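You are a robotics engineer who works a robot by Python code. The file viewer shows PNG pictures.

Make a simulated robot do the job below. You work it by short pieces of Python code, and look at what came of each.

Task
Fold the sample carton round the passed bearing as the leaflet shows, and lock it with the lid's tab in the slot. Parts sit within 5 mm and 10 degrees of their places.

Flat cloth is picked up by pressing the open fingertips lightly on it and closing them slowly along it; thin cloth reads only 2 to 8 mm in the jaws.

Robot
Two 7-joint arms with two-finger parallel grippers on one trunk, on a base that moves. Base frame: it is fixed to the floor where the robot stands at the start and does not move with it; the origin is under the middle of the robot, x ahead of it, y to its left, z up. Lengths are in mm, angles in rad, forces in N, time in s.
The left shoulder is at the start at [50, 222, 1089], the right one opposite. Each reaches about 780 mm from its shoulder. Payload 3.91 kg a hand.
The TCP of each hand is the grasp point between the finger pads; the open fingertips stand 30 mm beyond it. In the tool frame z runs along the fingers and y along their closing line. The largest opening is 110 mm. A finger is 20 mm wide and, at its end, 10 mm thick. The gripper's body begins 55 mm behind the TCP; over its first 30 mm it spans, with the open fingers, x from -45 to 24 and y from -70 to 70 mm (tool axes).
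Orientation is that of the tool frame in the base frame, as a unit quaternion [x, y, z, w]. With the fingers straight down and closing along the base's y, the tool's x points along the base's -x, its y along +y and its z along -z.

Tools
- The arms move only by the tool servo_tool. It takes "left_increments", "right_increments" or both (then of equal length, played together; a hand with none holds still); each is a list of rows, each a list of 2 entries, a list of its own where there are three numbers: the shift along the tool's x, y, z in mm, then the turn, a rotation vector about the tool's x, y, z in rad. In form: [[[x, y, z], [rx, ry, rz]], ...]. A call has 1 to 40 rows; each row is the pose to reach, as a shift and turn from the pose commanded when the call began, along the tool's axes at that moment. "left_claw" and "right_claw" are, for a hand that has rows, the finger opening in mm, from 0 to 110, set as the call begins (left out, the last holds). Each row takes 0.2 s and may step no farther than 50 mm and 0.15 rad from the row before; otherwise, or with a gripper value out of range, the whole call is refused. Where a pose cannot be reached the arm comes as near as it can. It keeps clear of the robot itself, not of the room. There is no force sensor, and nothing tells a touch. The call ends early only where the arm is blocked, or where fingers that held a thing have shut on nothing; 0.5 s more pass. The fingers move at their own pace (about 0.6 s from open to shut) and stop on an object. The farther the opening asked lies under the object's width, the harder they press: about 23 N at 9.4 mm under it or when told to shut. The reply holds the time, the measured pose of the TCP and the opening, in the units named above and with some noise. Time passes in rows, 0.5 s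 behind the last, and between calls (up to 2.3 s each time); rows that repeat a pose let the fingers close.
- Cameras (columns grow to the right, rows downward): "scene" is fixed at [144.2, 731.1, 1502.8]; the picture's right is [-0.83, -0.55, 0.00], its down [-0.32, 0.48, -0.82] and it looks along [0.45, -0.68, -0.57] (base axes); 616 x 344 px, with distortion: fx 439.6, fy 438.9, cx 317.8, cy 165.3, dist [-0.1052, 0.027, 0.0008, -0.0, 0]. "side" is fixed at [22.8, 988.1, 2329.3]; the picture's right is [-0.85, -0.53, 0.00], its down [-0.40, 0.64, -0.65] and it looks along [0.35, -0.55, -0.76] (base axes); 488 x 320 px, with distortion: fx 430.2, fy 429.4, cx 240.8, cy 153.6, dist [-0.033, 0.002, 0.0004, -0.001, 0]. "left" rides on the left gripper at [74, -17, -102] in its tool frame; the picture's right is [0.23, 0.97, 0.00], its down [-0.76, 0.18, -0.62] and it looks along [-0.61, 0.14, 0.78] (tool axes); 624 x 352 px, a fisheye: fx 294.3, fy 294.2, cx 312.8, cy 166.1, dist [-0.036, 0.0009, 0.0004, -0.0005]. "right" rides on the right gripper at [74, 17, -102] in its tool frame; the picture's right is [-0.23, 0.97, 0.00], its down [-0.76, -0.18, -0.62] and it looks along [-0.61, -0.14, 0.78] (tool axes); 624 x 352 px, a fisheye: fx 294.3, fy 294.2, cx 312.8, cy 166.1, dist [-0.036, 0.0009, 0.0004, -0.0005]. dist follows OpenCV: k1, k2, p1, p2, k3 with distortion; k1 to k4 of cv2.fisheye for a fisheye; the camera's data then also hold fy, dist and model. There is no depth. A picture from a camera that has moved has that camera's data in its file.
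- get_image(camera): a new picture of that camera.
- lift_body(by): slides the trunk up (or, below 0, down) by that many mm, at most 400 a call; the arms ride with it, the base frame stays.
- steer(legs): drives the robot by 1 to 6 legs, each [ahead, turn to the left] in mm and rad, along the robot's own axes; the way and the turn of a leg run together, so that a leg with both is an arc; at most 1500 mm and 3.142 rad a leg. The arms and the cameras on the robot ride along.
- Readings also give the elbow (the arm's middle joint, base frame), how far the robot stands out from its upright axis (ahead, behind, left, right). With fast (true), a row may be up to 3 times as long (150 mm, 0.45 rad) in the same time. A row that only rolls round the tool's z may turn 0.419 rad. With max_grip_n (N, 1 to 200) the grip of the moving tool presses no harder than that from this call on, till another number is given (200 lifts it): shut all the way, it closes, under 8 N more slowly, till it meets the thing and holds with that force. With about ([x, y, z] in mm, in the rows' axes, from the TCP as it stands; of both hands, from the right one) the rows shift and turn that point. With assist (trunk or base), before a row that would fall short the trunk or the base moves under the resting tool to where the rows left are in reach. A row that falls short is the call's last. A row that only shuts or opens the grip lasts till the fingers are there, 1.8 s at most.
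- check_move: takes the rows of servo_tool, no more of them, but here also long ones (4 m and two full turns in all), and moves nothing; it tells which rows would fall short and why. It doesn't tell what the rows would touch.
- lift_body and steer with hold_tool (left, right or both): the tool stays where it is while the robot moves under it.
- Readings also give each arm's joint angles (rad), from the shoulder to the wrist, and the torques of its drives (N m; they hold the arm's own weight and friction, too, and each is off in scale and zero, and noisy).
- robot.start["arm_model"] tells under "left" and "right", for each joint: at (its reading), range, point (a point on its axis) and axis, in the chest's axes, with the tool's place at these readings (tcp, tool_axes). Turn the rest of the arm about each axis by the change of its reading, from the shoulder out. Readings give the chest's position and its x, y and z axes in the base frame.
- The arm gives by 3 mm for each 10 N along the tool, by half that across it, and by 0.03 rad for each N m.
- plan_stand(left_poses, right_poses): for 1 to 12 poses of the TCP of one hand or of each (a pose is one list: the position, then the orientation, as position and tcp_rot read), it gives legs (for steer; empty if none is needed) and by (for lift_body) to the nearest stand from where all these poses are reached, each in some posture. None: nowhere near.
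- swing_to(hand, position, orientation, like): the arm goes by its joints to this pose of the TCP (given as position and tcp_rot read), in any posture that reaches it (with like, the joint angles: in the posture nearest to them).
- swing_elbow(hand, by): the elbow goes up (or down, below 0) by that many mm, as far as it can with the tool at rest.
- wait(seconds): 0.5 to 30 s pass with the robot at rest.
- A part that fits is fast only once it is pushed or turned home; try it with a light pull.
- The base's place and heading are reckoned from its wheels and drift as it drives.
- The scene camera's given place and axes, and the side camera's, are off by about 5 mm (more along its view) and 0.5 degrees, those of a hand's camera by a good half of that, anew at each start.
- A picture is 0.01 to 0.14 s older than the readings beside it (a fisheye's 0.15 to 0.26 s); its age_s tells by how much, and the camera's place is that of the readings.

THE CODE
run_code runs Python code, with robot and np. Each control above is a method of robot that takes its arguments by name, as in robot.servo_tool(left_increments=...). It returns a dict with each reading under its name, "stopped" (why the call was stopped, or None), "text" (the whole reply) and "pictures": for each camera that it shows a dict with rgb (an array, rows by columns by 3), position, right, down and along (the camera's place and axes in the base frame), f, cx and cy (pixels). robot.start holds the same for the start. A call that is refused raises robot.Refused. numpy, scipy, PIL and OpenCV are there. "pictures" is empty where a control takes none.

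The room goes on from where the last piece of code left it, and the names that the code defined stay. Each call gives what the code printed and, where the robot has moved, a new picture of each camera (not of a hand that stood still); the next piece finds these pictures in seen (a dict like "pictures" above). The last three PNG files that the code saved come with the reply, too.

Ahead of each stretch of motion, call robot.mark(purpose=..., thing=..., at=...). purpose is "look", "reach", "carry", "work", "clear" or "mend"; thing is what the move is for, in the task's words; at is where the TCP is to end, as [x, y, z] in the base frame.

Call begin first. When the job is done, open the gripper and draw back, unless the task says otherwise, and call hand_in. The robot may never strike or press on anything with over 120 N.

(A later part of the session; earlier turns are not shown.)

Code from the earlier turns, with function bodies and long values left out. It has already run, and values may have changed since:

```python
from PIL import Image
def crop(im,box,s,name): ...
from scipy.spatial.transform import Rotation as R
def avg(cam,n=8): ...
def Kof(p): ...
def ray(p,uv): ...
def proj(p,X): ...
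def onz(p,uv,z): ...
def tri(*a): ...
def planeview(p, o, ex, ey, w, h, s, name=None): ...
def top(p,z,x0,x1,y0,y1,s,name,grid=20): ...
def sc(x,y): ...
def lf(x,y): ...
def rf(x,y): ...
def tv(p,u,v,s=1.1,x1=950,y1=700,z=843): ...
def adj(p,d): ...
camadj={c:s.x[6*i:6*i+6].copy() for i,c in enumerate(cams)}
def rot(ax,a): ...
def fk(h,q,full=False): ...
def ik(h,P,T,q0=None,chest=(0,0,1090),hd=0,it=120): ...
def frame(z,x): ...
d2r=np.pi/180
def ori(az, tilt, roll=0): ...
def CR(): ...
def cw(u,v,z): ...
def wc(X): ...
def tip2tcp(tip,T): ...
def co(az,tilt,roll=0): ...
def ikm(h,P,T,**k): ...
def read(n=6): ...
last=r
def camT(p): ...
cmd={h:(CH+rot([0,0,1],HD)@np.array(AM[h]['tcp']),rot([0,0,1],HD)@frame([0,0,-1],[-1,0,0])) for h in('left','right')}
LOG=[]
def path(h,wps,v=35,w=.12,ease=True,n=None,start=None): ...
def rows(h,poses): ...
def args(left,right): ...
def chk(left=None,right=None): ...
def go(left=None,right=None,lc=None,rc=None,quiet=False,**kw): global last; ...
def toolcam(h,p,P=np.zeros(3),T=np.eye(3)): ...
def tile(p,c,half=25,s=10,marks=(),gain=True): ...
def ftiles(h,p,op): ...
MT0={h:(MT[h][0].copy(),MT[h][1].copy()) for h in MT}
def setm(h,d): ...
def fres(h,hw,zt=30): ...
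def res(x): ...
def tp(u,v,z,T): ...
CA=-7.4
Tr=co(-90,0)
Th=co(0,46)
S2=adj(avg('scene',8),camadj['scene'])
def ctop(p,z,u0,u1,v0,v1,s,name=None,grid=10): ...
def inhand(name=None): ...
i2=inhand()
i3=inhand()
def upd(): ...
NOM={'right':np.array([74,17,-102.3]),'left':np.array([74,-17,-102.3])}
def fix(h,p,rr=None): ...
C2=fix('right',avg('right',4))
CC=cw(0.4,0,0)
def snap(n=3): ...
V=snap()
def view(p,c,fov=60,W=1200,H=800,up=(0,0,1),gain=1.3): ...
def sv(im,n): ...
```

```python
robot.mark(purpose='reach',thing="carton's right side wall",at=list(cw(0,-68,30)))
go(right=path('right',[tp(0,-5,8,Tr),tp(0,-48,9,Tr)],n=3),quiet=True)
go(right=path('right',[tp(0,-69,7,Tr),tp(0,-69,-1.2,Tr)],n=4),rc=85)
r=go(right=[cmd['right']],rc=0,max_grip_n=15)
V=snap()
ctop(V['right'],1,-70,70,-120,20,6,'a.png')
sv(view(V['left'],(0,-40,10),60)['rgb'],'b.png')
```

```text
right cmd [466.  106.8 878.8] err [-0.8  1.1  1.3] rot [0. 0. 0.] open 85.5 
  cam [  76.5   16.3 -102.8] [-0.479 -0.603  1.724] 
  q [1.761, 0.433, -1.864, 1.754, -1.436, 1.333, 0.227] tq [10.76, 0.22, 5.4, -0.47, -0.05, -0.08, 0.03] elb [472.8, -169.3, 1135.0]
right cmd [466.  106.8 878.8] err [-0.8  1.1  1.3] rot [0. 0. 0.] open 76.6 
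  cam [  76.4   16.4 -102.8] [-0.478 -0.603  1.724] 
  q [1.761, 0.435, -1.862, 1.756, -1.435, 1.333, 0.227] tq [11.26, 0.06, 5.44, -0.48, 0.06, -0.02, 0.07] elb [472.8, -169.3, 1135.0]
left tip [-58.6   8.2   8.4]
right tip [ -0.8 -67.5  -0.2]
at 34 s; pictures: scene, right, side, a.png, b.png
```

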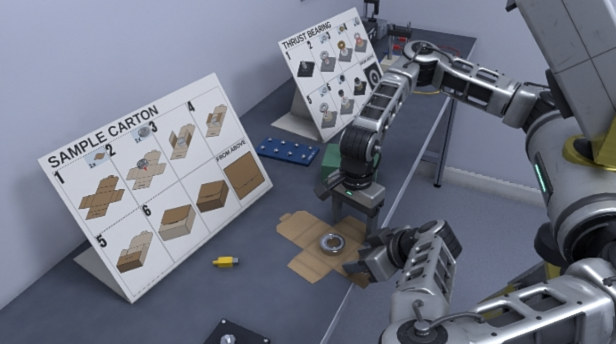

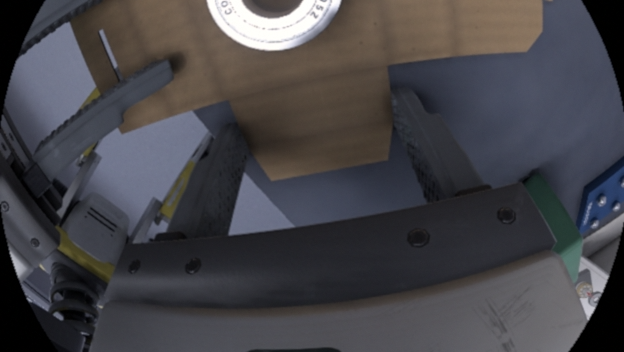

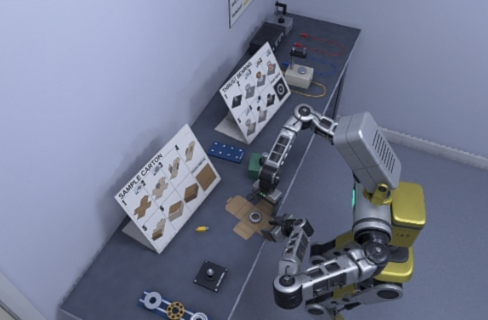

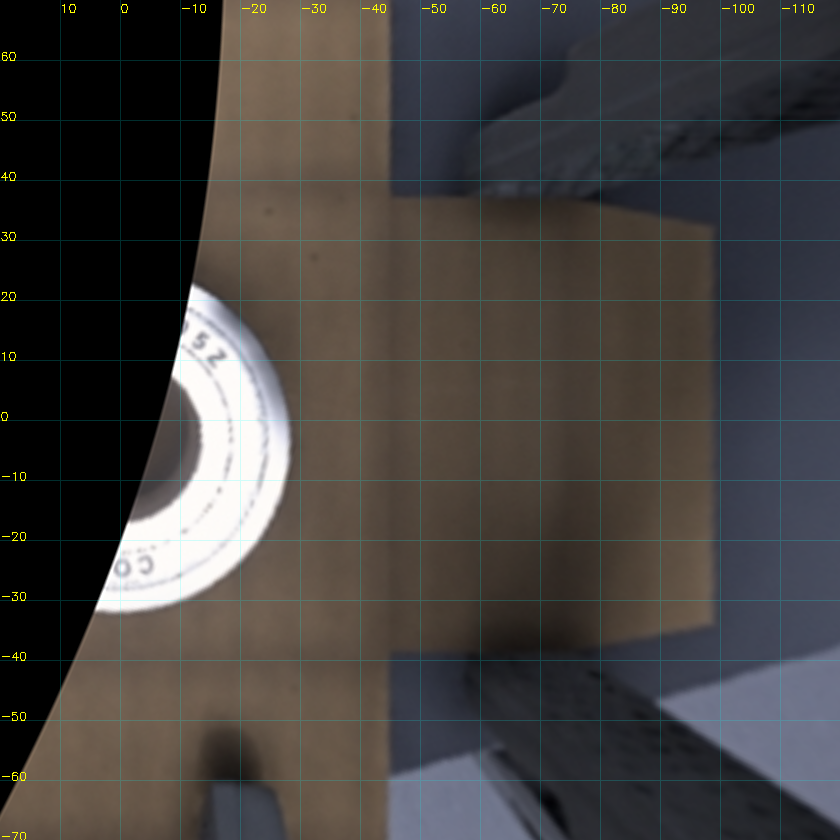

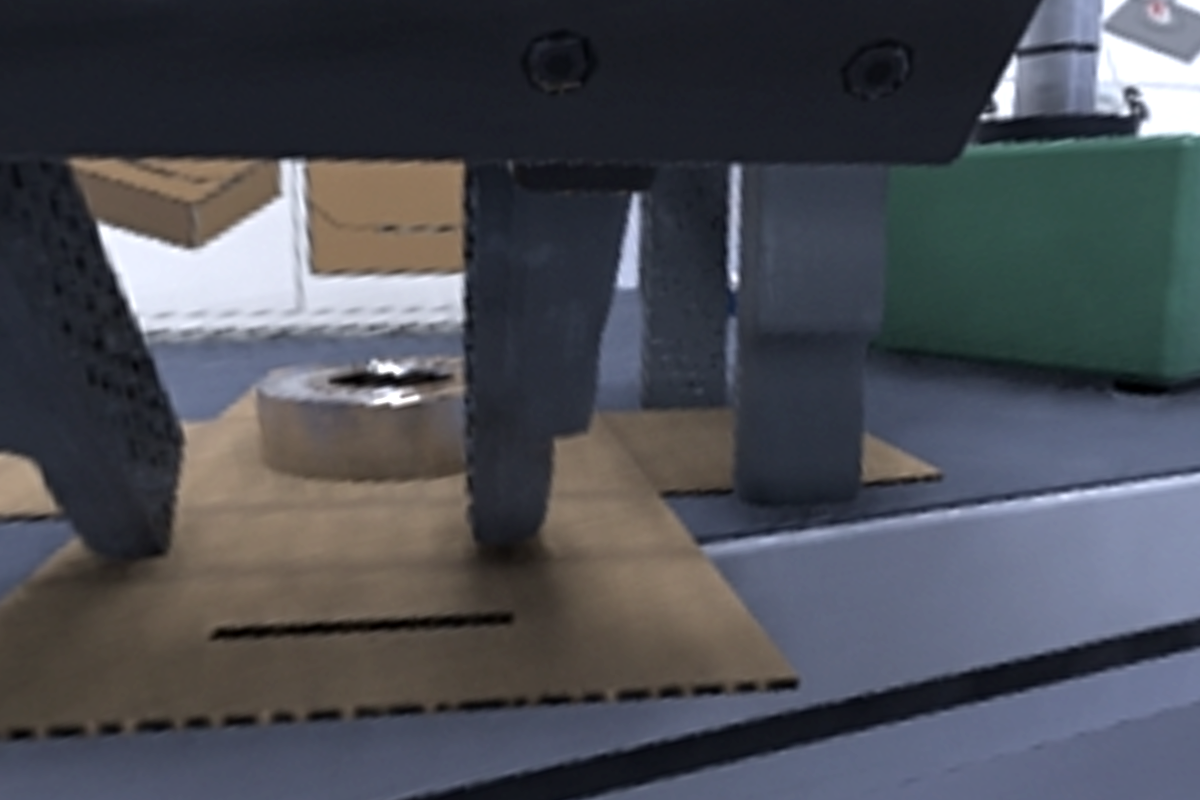

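```python
def wallpose(sg,a,tilt,r0=24.7,hv=43,off=-1.3,dz=0):
    # sg=-1 right wall, +1 left wall; a wall angle, tilt: inward lean of the hand
    a*=d2r
    v=sg*(hv+r0*np.cos(a)+.75*np.sin(a))+off;z=.75+r0*np.sin(a)-.75*np.cos(a)+dz
    return tp(0,v,z,co(-90,-sg*tilt))
robot.mark(purpose='work',thing="carton's right side wall",at=list(wallpose(-1,100,40)[0]))
r=go(right=[wallpose(-1,a,a*.95) for a in(2,6,11,17,23,29,35,40)])
V=snap()
sv(view(V['left'],(0,-40,10),60)['rgb'],'b.png')
```

```text
right cmd [469.1 130.4 889.7] err [ -2.7 -11.3  -2. ] rot [ 0.319 -0.038 -0.001] open 46.7 
  cam [  29.7   16.9 -112. ] [-0.194 -0.373  1.75 ] 
  q [1.761, 0.173, -1.904, 1.44, -1.285, 1.642, 0.147] tq [13.41, 0.39, 5.62, -1.01, -0.02, 0.27, 0.09] elb [459.9, -98.4, 1138.0]
STOPPED t: 36.0
left_position: [396.4, 193.9, 879.5]
left_tcp_rot: [0.058, 0.917, -0.025, 0.394]
left_opening: 39.9
left_joint angles: [1.639, 0.621, -1.969, 2.356, -2.649, 1.133, -1.578]
left_joint torques: [10.28, -0.78, 5.44, 0.68, -0.62, -0.02, -0.05]
left_elbow: [182.3, 477.3, 1094.9]
right_position: [466.4, 119.1, 887.7]
right_tcp_rot: [0.74, 0.65, -0.129, 0.111]
right_opening: 46.7
right_joint angles: [1.761, 0.173, -1.904, 1.44, -1.285, 1.642, 0.147]
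right_joint torques: [13.41, 0.39, 5.62, -1.01, -0.02, 0.27, 0.09]
right_elbow: [459.9, -98.4, 1138.0]
right joints allow a turn about the tool's z of: [3.142, -3.142]
trunk travel left (down, up): [-330.0, 153.0]
robot x, y, heading: [48.6, 13.3, 0.393]
stands out: [522.0, 293.0, 448.0, 321.0]
chest position: [48.0, 7.7, 1088.1]
chest axes: [[0.9254, 0.3791, 0.0001], [-0.3791, 0.9254, 0.0001], [0.0, -0.0001, 1.0]]
stopped in row 5 (right hand): the held thing left the tool; the commanded pose is now the measured one
left tip [-58.7   8.3   8.6]
right tip [ -0.7 -66.7   9.4]
at 37 s; pictures: scene, right, side, b.png
```

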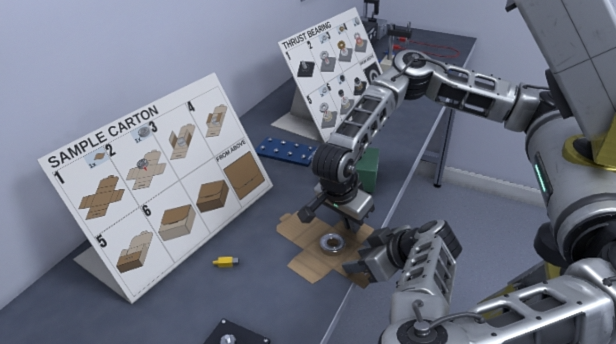

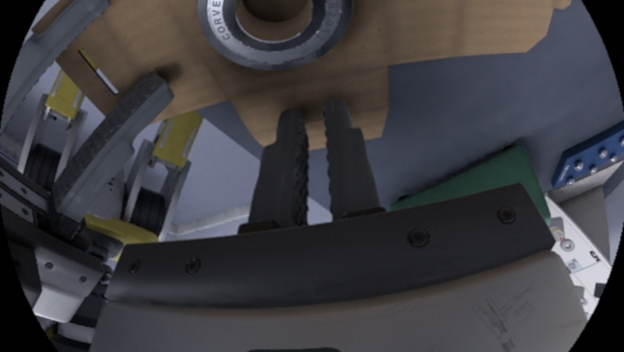

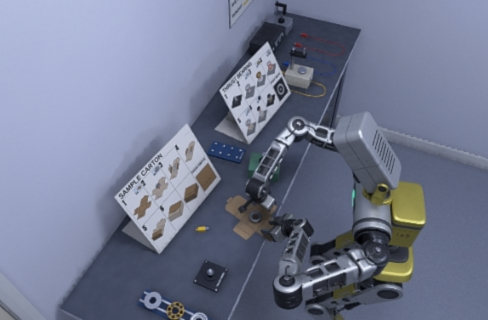

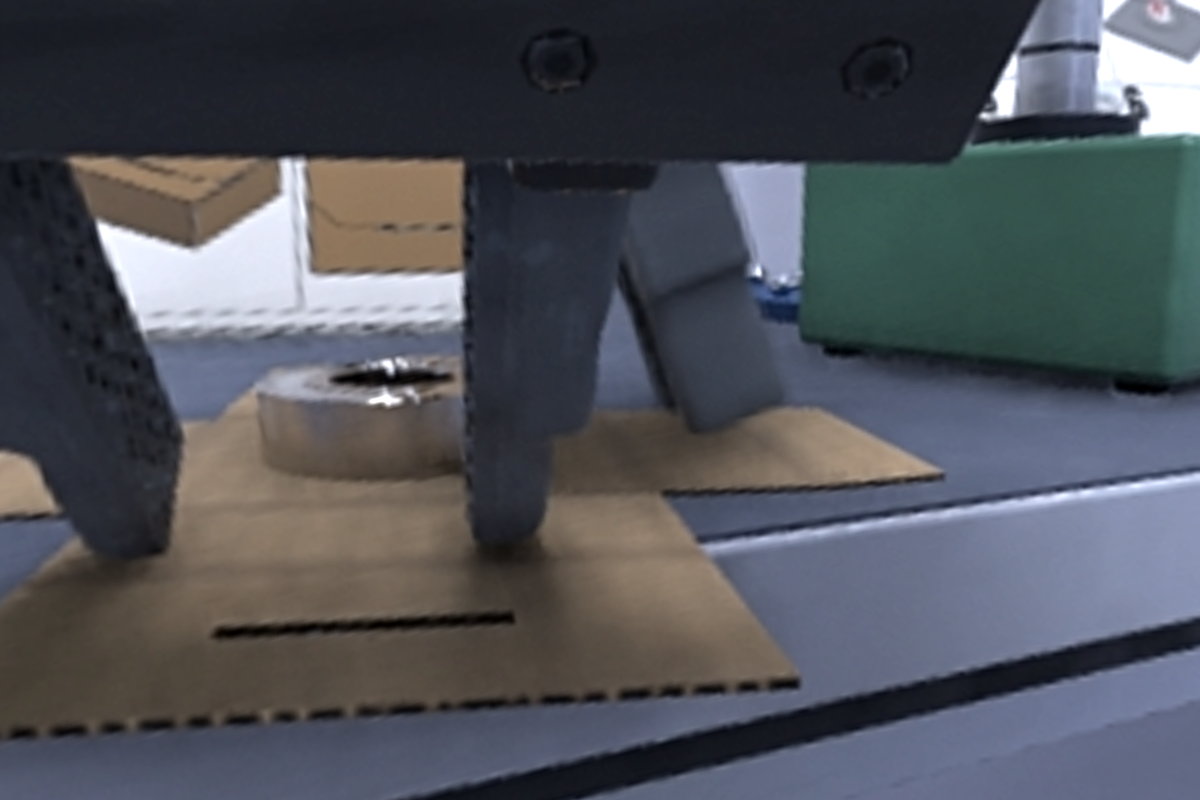

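```python
cmd['right']=(V['right']['P'].copy(),V['right']['T'].copy())
print(R.from_matrix(CR().T@cmd['right'][1]@Tr.T@CR()).as_rotvec())
robot.mark(purpose='mend',thing="carton's right side wall",at=list(cw(0,-95,30)))
go(right=path('right',[tp(-.6,-92,8,Tr),tp(-.6,-95,4,Tr),tp(-.6,-95,-1.2,Tr)],n=8,v=8),rc=80,max_grip_n=8)
r=go(right=[cmd['right']],rc=0)
V=snap()
ctop(V['right'],1,-70,70,-140,0,6,'a.png')
sv(view(V['left'],(0,-70,10),45)['rgb'],'b.png')
```

```text
[-0.342  0.003  0.001]
right cmd [462.1  81.1 878.8] err [-1.2  0.6  1.6] rot [0. 0. 0.] open 80.1 
  cam [  74.5   17.2 -103.9] [-0.477 -0.603  1.722] 
  q [1.768, 0.522, -1.866, 1.852, -1.457, 1.335, 0.237] tq [9.76, -0.95, 5.04, -0.7, -0.02, -0.03, 0.05] elb [475.0, -202.2, 1135.7]
right cmd [462.1  81.1 878.8] err [-1.3  0.6  1.6] rot [0. 0. 0.] open 72.7 
  cam [  74.5   17.2 -103.8] [-0.478 -0.604  1.723] 
  q [1.768, 0.522, -1.866, 1.85, -1.457, 1.337, 0.237] tq [10.2, -0.47, 4.85, -0.72, -0.01, -0.06, 0.07] elb [475.0, -202.2, 1135.7]
left tip [-58.8   8.3   8.6]
right tip [ -1.4 -94.5   0.3]
at 40 s; pictures: scene, right, side, a.png, b.png
```

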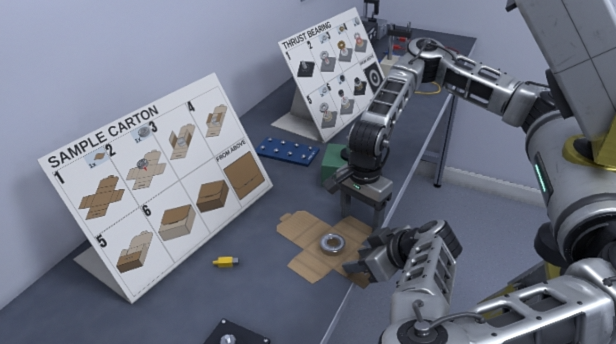

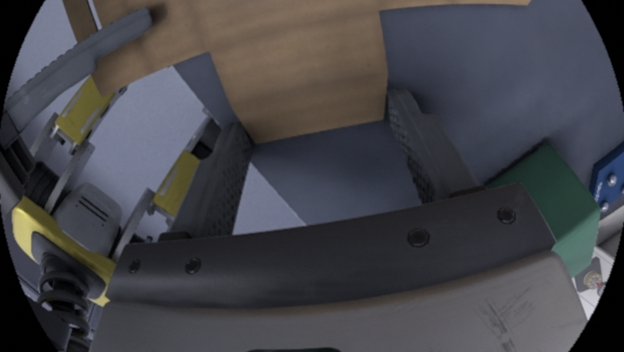

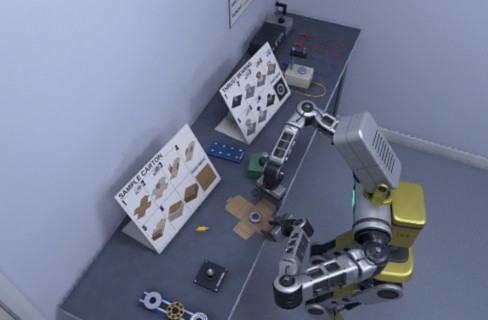

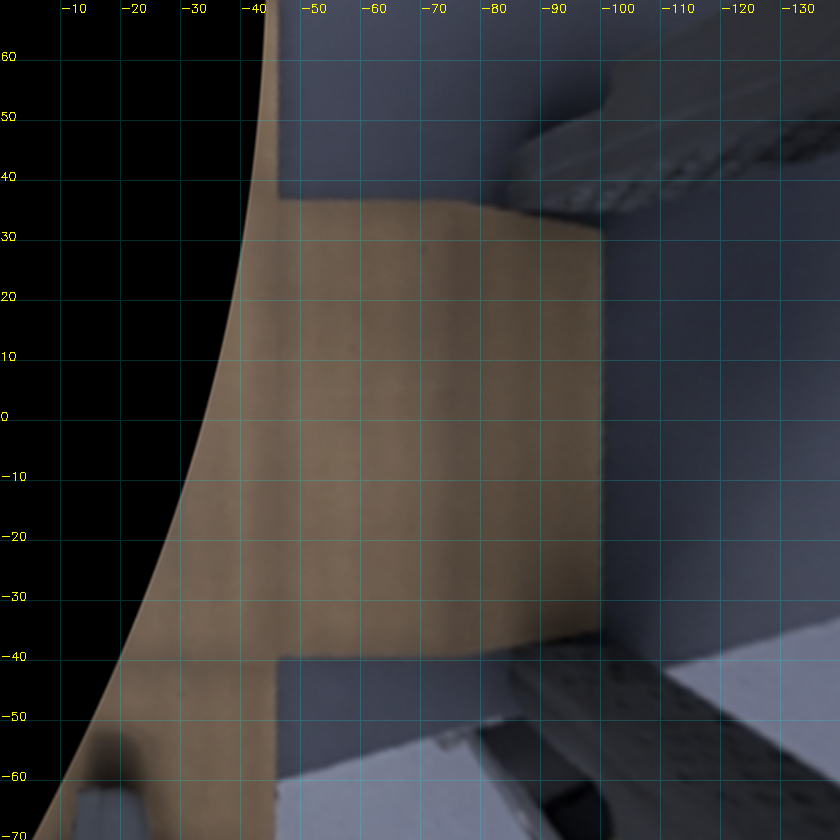

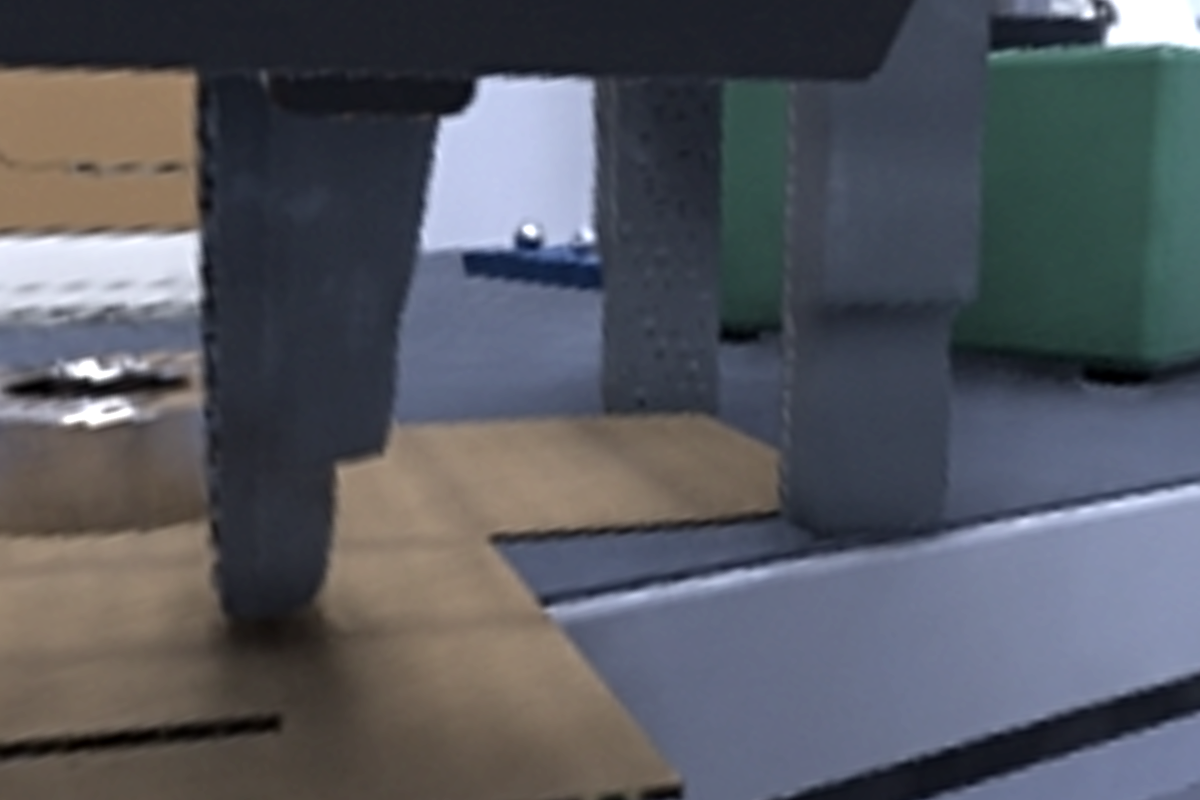

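```python
def flappose(sg,a,tilt,r0=39.8,hv=45.2,u=-.6,dr=0):
    a*=d2r;t=tilt*d2r
    v=hv+(r0+dr)*np.cos(a)+10*np.cos(t)+.75*np.sin(t);z=.75+(r0+dr)*np.sin(a)+10*np.sin(t)-.75*np.cos(t)
    return tp(u,sg*v,z,co(-90,-sg*tilt))
robot.mark(purpose='work',thing="carton's right side wall",at=list(flappose(-1,100,40)[0]))
r=go(right=[flappose(-1,a,a*.4) for a in(0,2,5,9,13,16)])
V=snap()
sv(view(V['left'],(0,-40,10),60)['rgb'],'b.png')
```

```text
right cmd [462.7  85.9 891.9] err [-0.8 -0.1 -2.1] rot [ 0.012 -0.005 -0.002] open 57.0 
  cam [  73.1   17.1 -100.8] [-0.467 -0.592  1.729] 
  q [1.789, 0.445, -1.864, 1.775, -1.395, 1.436, 0.227] tq [12.4, -0.34, 5.85, -0.87, -0.02, 0.18, 0.09] elb [470.7, -179.3, 1140.1]
STOPPED t: 41.9
left_position: [396.5, 194.0, 879.5]
left_tcp_rot: [0.057, 0.918, -0.025, 0.393]
left_opening: 39.9
left_joint angles: [1.639, 0.621, -1.969, 2.354, -2.648, 1.133, -1.578]
left_joint torques: [10.23, -1.21, 5.59, 0.96, -0.73, 0.0, 0.0]
left_elbow: [182.3, 477.3, 1094.9]
right_position: [461.9, 85.8, 889.8]
right_tcp_rot: [0.751, 0.658, -0.036, 0.034]
right_opening: 57.0
right_joint angles: [1.789, 0.445, -1.864, 1.775, -1.395, 1.436, 0.227]
right_joint torques: [12.4, -0.34, 5.85, -0.87, -0.02, 0.18, 0.09]
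right_elbow: [470.7, -179.3, 1140.1]
right joints allow a turn about the tool's z of: [2.793, -3.142]
trunk travel left (down, up): [-330.0, 153.0]
robot x, y, heading: [48.6, 13.3, 0.393]
stands out: [494.0, 293.0, 448.0, 396.0]
chest position: [48.0, 7.7, 1088.2]
chest axes: [[0.9254, 0.3791, 0.0], [-0.3791, 0.9254, 0.0001], [0.0, -0.0001, 1.0]]
stopped in row 6 (right hand): the held thing left the tool; the commanded pose is now the measured one
left tip [-58.6   8.4   8.5]
right tip [ -1.  -93.1   9.9]
at 45 s; pictures: scene, right, side, b.png
```

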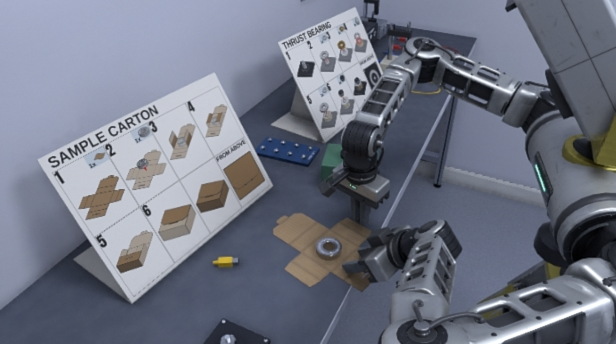

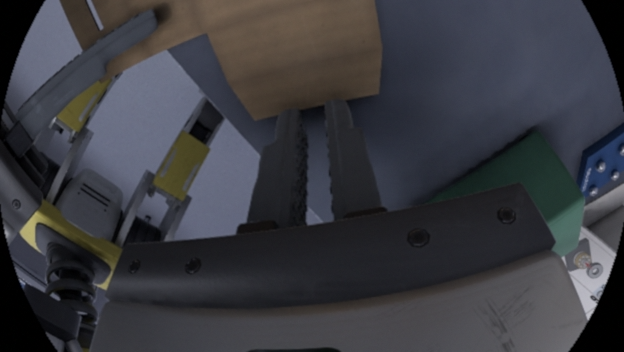

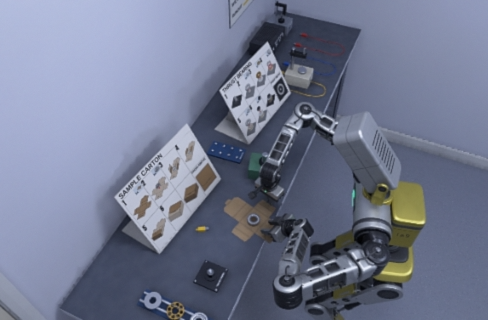

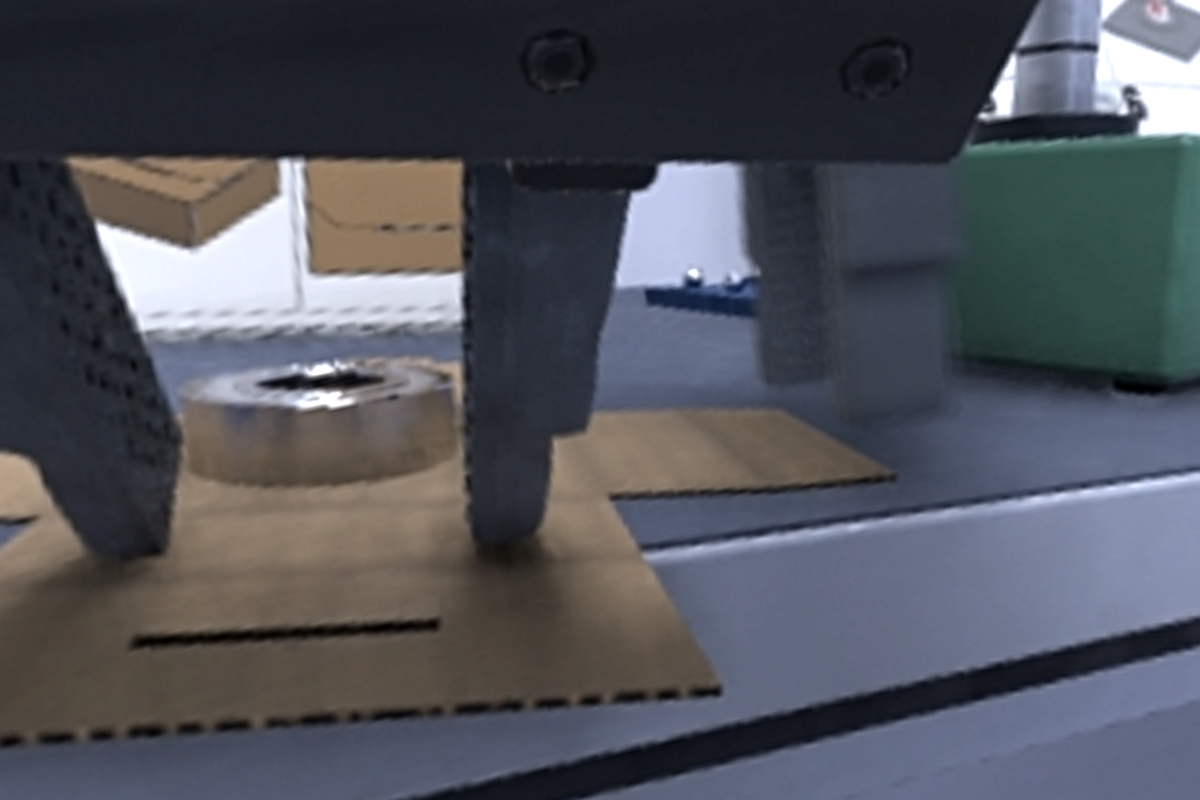

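```python
V=snap()
for h in V: cmd[h]=(V[h]['P'].copy(),V[h]['T'].copy())
S3=adj(avg('scene',8),camadj['scene'])
a=ctop(S2,1.5,-125,155,-110,120,3,grid=20);b=ctop(S3,1.5,-125,155,-110,120,3,grid=20)
sv(np.hstack([a,b]),'a.png')
ctop(S3,16,-50,50,-40,60,6,'b.png')
ctop(V['right'],1.5,-120,70,-140,0,5,'c.png')
for h,c,rr,p in LOG[-8:]: print(h,rr['t'],rr['left_joint torques'],rr['left_position'])
```

```text
left tip [-58.6   8.4   8.5]
right tip [ -1.  -93.1   9.9]
right 31.1 [9.1, -1.16, 4.64, 0.78, -0.27, -0.01, -0.01] [396.4, 193.8, 879.4]
right 32.2 [9.24, -1.39, 4.57, 0.83, -0.27, 0.08, 0.01] [396.5, 193.8, 879.4]
right 33.3 [9.19, -1.34, 4.34, 0.88, -0.36, 0.0, 0.01] [396.5, 193.8, 879.4]
right 34.2 [9.13, -1.34, 4.46, 0.92, -0.29, 0.02, 0.03] [396.5, 193.8, 879.4]
right 36.0 [10.28, -0.78, 5.44, 0.68, -0.62, -0.02, -0.05] [396.4, 193.9, 879.5]
right 39.3 [10.04, -1.61, 5.55, 0.72, -0.79, -0.01, 0.09] [396.3, 194.0, 879.5]
right 40.4 [10.42, -1.23, 5.62, 0.94, -0.71, 0.01, 0.01] [396.3, 193.9, 879.5]
right 41.9 [10.23, -1.21, 5.59, 0.96, -0.73, 0.0, 0.0] [396.5, 194.0, 879.5]
at 45 s; pictures: a.png, b.png, c.png
```

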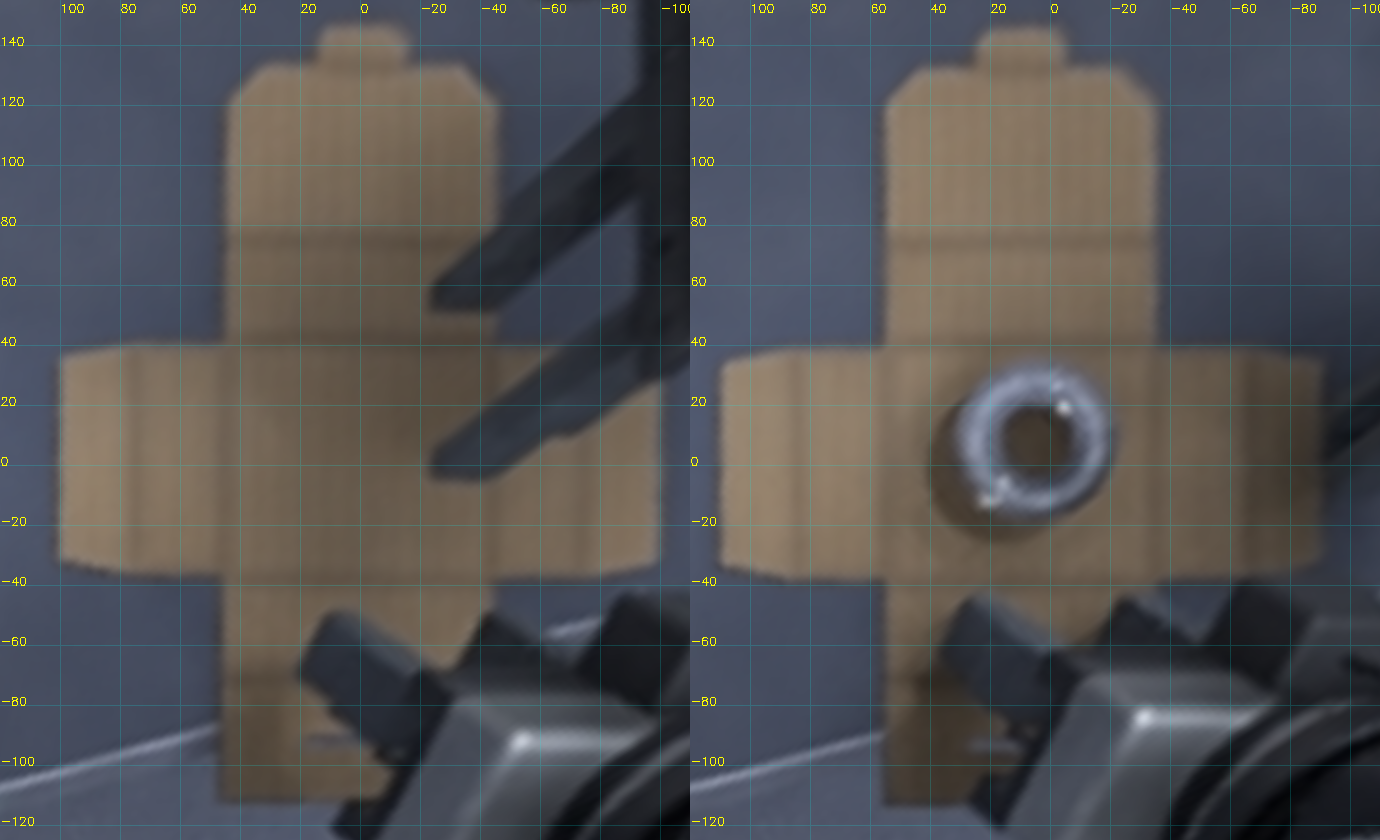

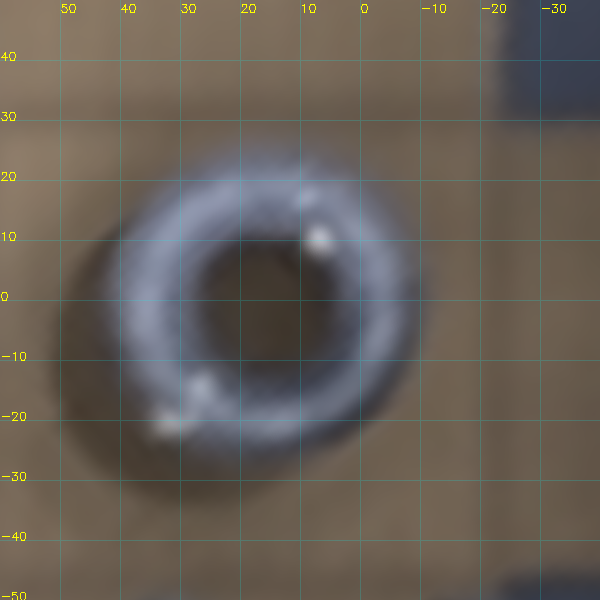

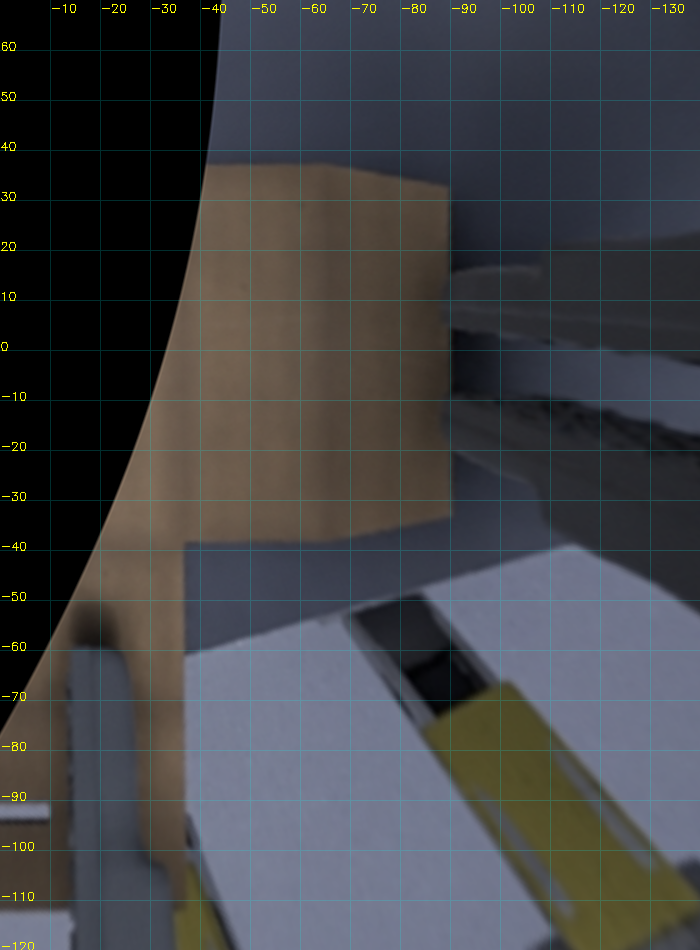

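```python
CC=cw(-.6,8.3,0)
Tr=co(-90,0)
robot.mark(purpose='mend',thing='passed bearing',at=list(cw(-1,5,31)))
pl=path('left',[tp(-66,0,24,co(0,46))],n=6)
pr=path('right',[tp(0,-75,32,Tr),tp(-1,4,34,Tr)],n=6)
r=go(pl,pr,rc=64,max_grip_n=200)
r=robot.steer(legs=[[-50,0.275]],hold_tool='right');last=r;print(r['text'])
V=snap()
ctop(V['right'],1.5,-125,155,-110,70,4.5,'a.png')
ctop(V['right'],15,-50,50,-50,50,6,'b.png')
```

```text
left cmd [388.5 194.8 894.8] err [-0.8 -0.3  0.5] rot [-0.002 -0.006  0.005] open 39.9 
  cam [  75.   -18.2 -101.9] [-0.574 -0.454  1.283] 
  q [1.679, 0.644, -1.948, 2.4, -2.597, 1.152, -1.585] tq [10.39, -0.73, 5.37, 0.89, -0.76, -0.01, 0.01] elb [178.9, 479.6, 1104.4]
right cmd [474.9 187.7 914. ] err [-1.4  0.  -0.7] rot [-0.003  0.    -0.004] open 63.9 
  cam [  74.9   17.1 -102.8] [-0.481 -0.606  1.726] 
  q [1.759, 0.175, -1.775, 1.415, -1.358, 1.438, 0.157] tq [13.72, 0.96, 6.21, -0.99, -0.08, -0.07, 0.1] elb [459.9, -95.6, 1137.9]
t: 50.0
left_position: [280.5, 257.0, 894.8]
left_tcp_rot: [-0.072, 0.917, 0.032, 0.391]
left_opening: 39.9
left_joint angles: [1.676, 0.642, -1.944, 2.4, -2.592, 1.159, -1.588]
left_joint torques: [9.72, -1.67, 5.7, 0.34, -0.76, 0.09, 0.08]
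left_elbow: [0.3, 474.3, 1107.0]
right_position: [473.5, 192.4, 914.2]
right_tcp_rot: [0.748, 0.664, -0.001, 0.001]
right_opening: 63.9
right_joint angles: [1.787, 0.504, -1.834, 1.496, -1.368, 1.433, 0.173]
right_joint torques: [13.34, -0.58, 6.26, -1.4, 0.04, 0.07, 0.05]
right_elbow: [469.0, -96.7, 1141.1]
trunk travel left (down, up): [-330.0, 153.0]
robot x, y, heading: [4.4, -16.8, 0.673]
stands out: [586.0, 293.0, 452.0, 418.0]
chest position: [5.7, -16.0, 1088.0]
chest axes: [[0.7839, 0.6209, 0.0], [-0.6209, 0.7839, 0.0], [0.0, 0.0, 1.0]]
left tip [-182.    53.8   23.7]
right tip [-2.4  8.6 34.4]
at 50 s; pictures: scene, right, left, side, a.png, b.png
```

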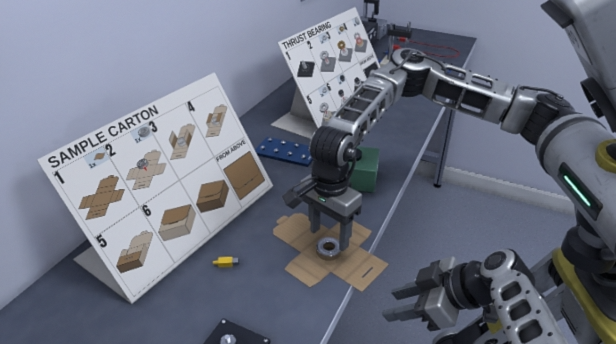

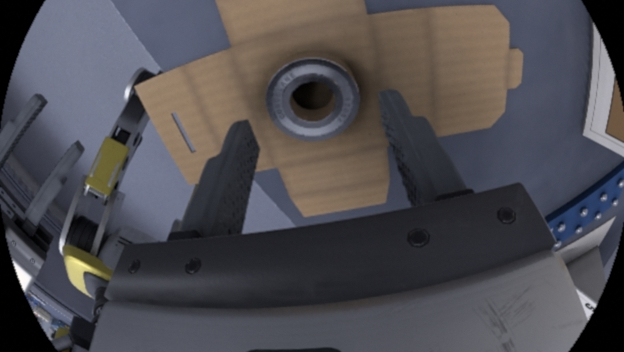

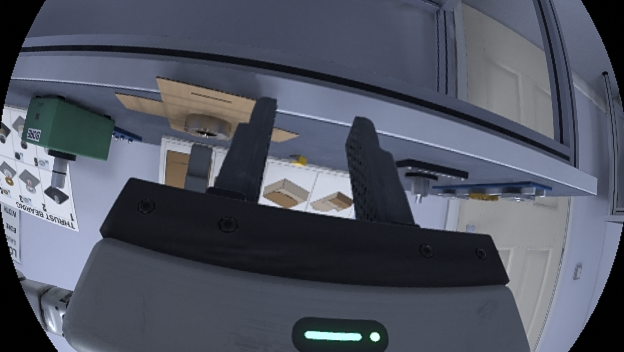

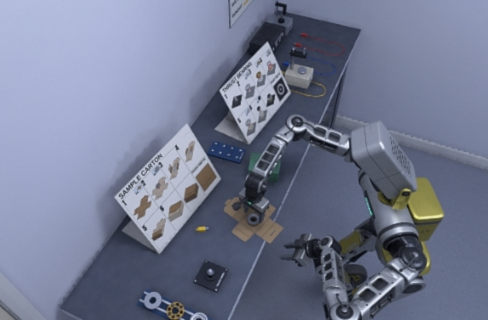

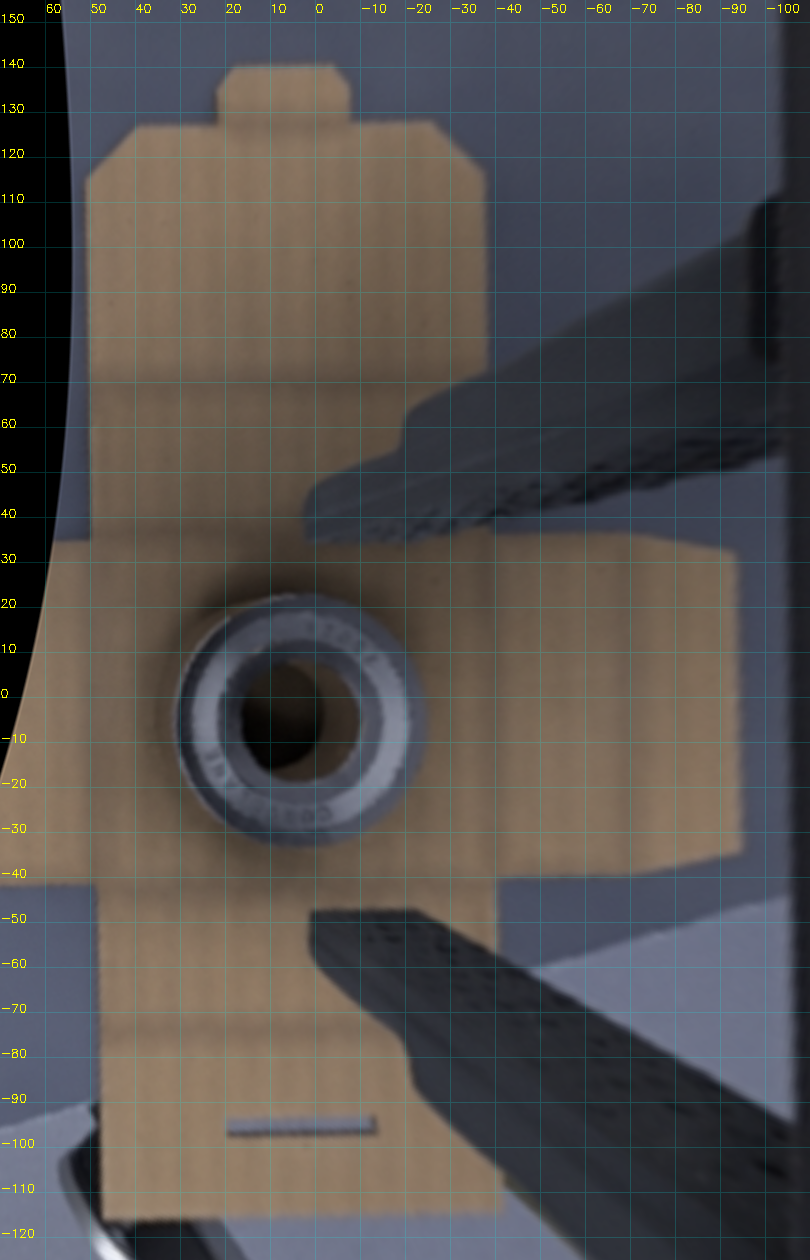

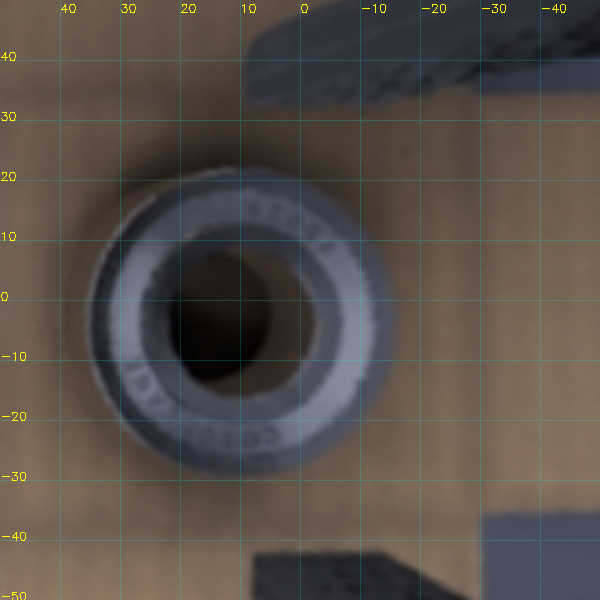

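```python
for h in V: cmd[h]=(V[h]['P'].copy(),V[h]['T'].copy())
CH=np.array([5.5,-16.2,1088.2]);HD=np.arctan2(.6209,.7839)
EDGE=cw(-76.6,5.3,0);EA=CA+16.6
CC=cw(-2.5,5.3,0);CA+=.9;Tr=co(-90,0)
print(EDGE,EA,CC,CA)
go(right=path('right',[tp(-1,4,15,Tr),tp(-1,4,2.2,Tr)],n=4))
go(right=[cmd['right']],rc=0)
r=go(right=[tp(-1,4,4.5,Tr),tp(0,-.7,4.5,Tr),tp(0,-.7,1.5,Tr),tp(0,-.7,0,Tr)])
V=snap()
ctop(V['right'],1.5,-125,155,-110,70,4.5,'a.png')
ctop(V['right'],15,-50,50,-50,50,6,'b.png')
```

```text
[400.091 198.678 850.   ] 9.200000000000001 [473.574 189.134 850.   ] -6.5
right cmd [473.  193.2 882.2] err [-0.6 -0.2 -0.3] rot [-0.003 -0.003 -0.005] open 63.9 
  cam [  73.9   17.8 -101.8] [-0.481 -0.607  1.728] 
  q [1.731, 0.497, -1.857, 1.497, -1.414, 1.377, 0.183] tq [13.4, -0.24, 6.18, -1.01, 0.02, 0.01, 0.05] elb [472.5, -91.0, 1120.5]
right cmd [473.  193.2 882.2] err [-0.4 -0.1 -0.4] rot [-0.003 -0.003  0.   ] open 51.1 
  cam [  74.    17.4 -102.8] [-0.482 -0.603  1.722] 
  q [1.73, 0.497, -1.857, 1.497, -1.414, 1.379, 0.175] tq [13.24, -0.19, 6.25, -0.81, 0.04, 0.01, 0.08] elb [472.5, -91.0, 1120.5]
right cmd [473.5 188.4 880. ] err [-1.2 -0.8  2.5] rot [-0.    -0.003  0.   ] open 51.1 
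  cam [  74.7   16.6 -105.5] [-0.481 -0.602  1.722] 
  q [1.731, 0.513, -1.857, 1.515, -1.417, 1.377, 0.176] tq [11.51, -1.04, 5.54, -1.26, -0.1, -0.32, 0.02] elb [473.5, -95.8, 1122.2]
left tip [-178.9   51.1   24. ]
right tip [-0.7 -1.1  2.8]
at 53 s; pictures: scene, right, side, a.png, b.png
```

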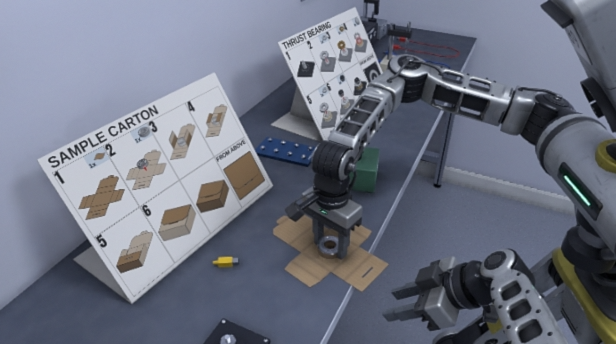

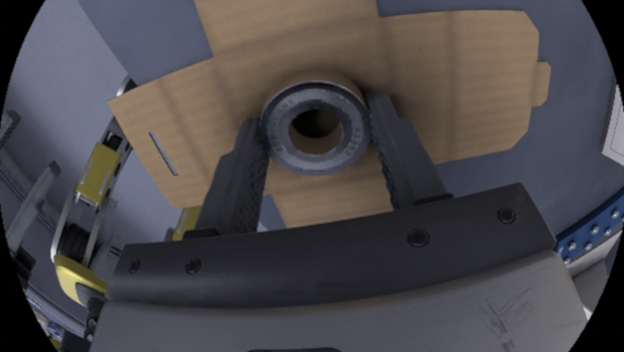

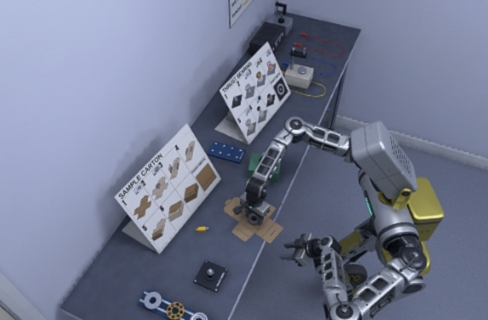

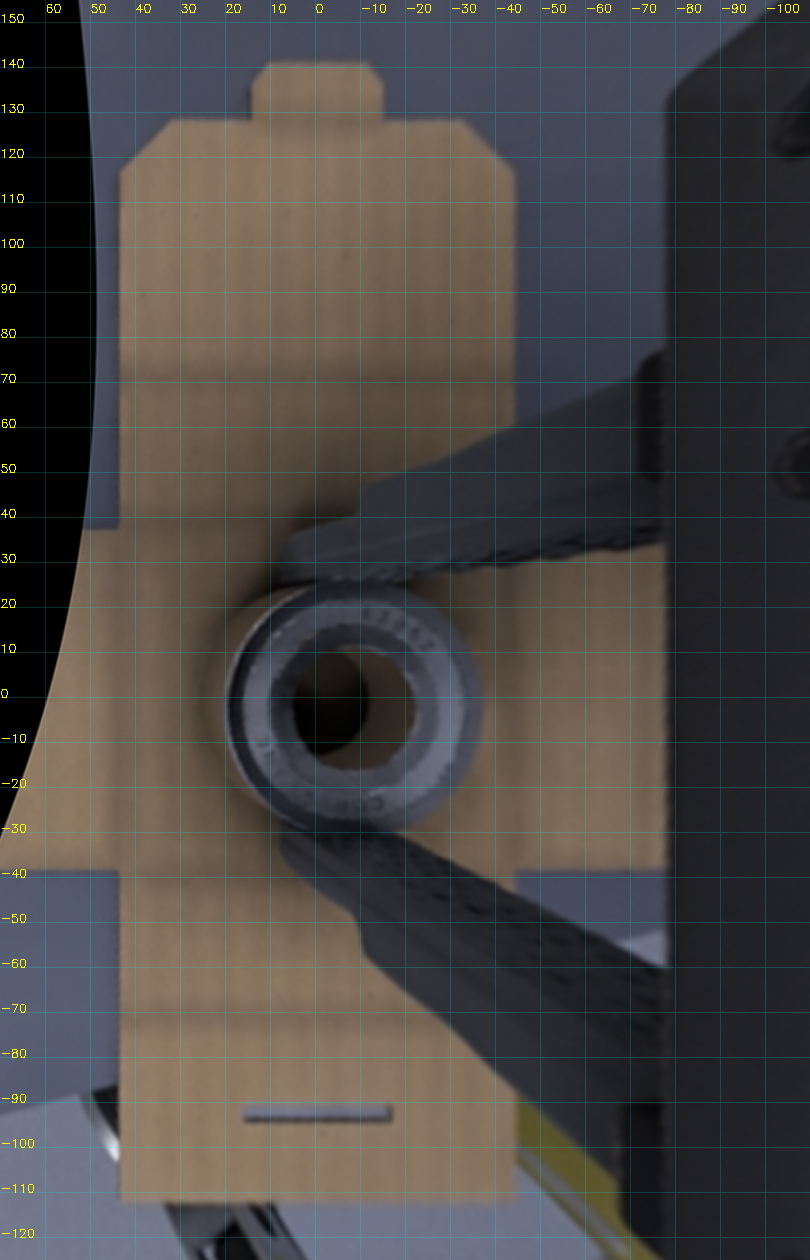

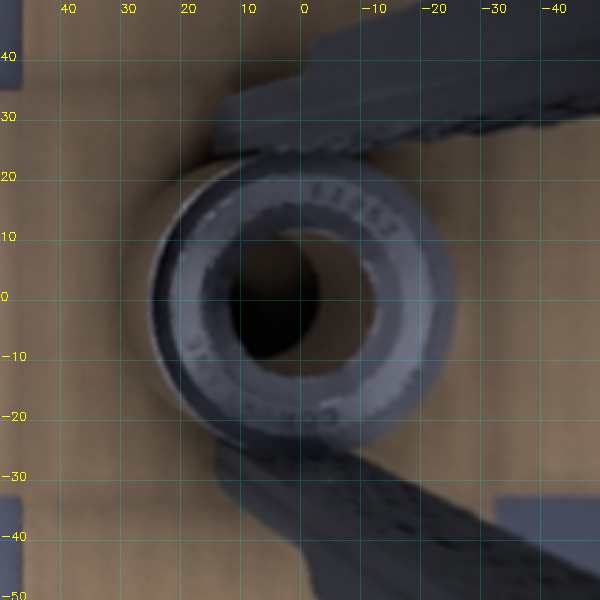

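```python
CC=cw(-.5,-.3,0)
CC0,CA0=CC.copy(),CA
en=np.array([np.cos(EA*d2r),np.sin(EA*d2r),0]);print((CC-EDGE)@en)
P0,T0=cmd['right']
def drag(d,f): return (P0-en*d,rot([0,0,1],(EA-CA0)*f*d2r)@T0)
robot.mark(purpose='carry',thing='sample carton',at=list(drag(52,1)[0]))
r=go(right=[cmd['right']]*2+[drag(d,d/32) for d in(3,9,16,23,29,32)],rc=55)
CC=CC0-en*32;CA=EA
V=snap()
ctop(V['right'],1.5,-125,155,-110,70,4.5,'a.png')
```

```text
70.44917676086035
right cmd [441.9 183.3 880. ] err [ 0.8 -0.4  0.7] rot [-0.001 -0.002 -0.001] open 54.4 
  cam [  75.1   17.6 -105.7] [-0.479 -0.604  1.721] 
  q [1.733, 0.527, -1.843, 1.639, -1.443, 1.374, 0.017] tq [10.3, -1.08, 4.52, 0.96, 0.77, -0.15, 0.1] elb [473.4, -99.3, 1125.3]
left tip [-125.6   97.9   23.7]
right tip [ 1.1 -0.5  1.7]
at 56 s; pictures: scene, right, side, a.png
```

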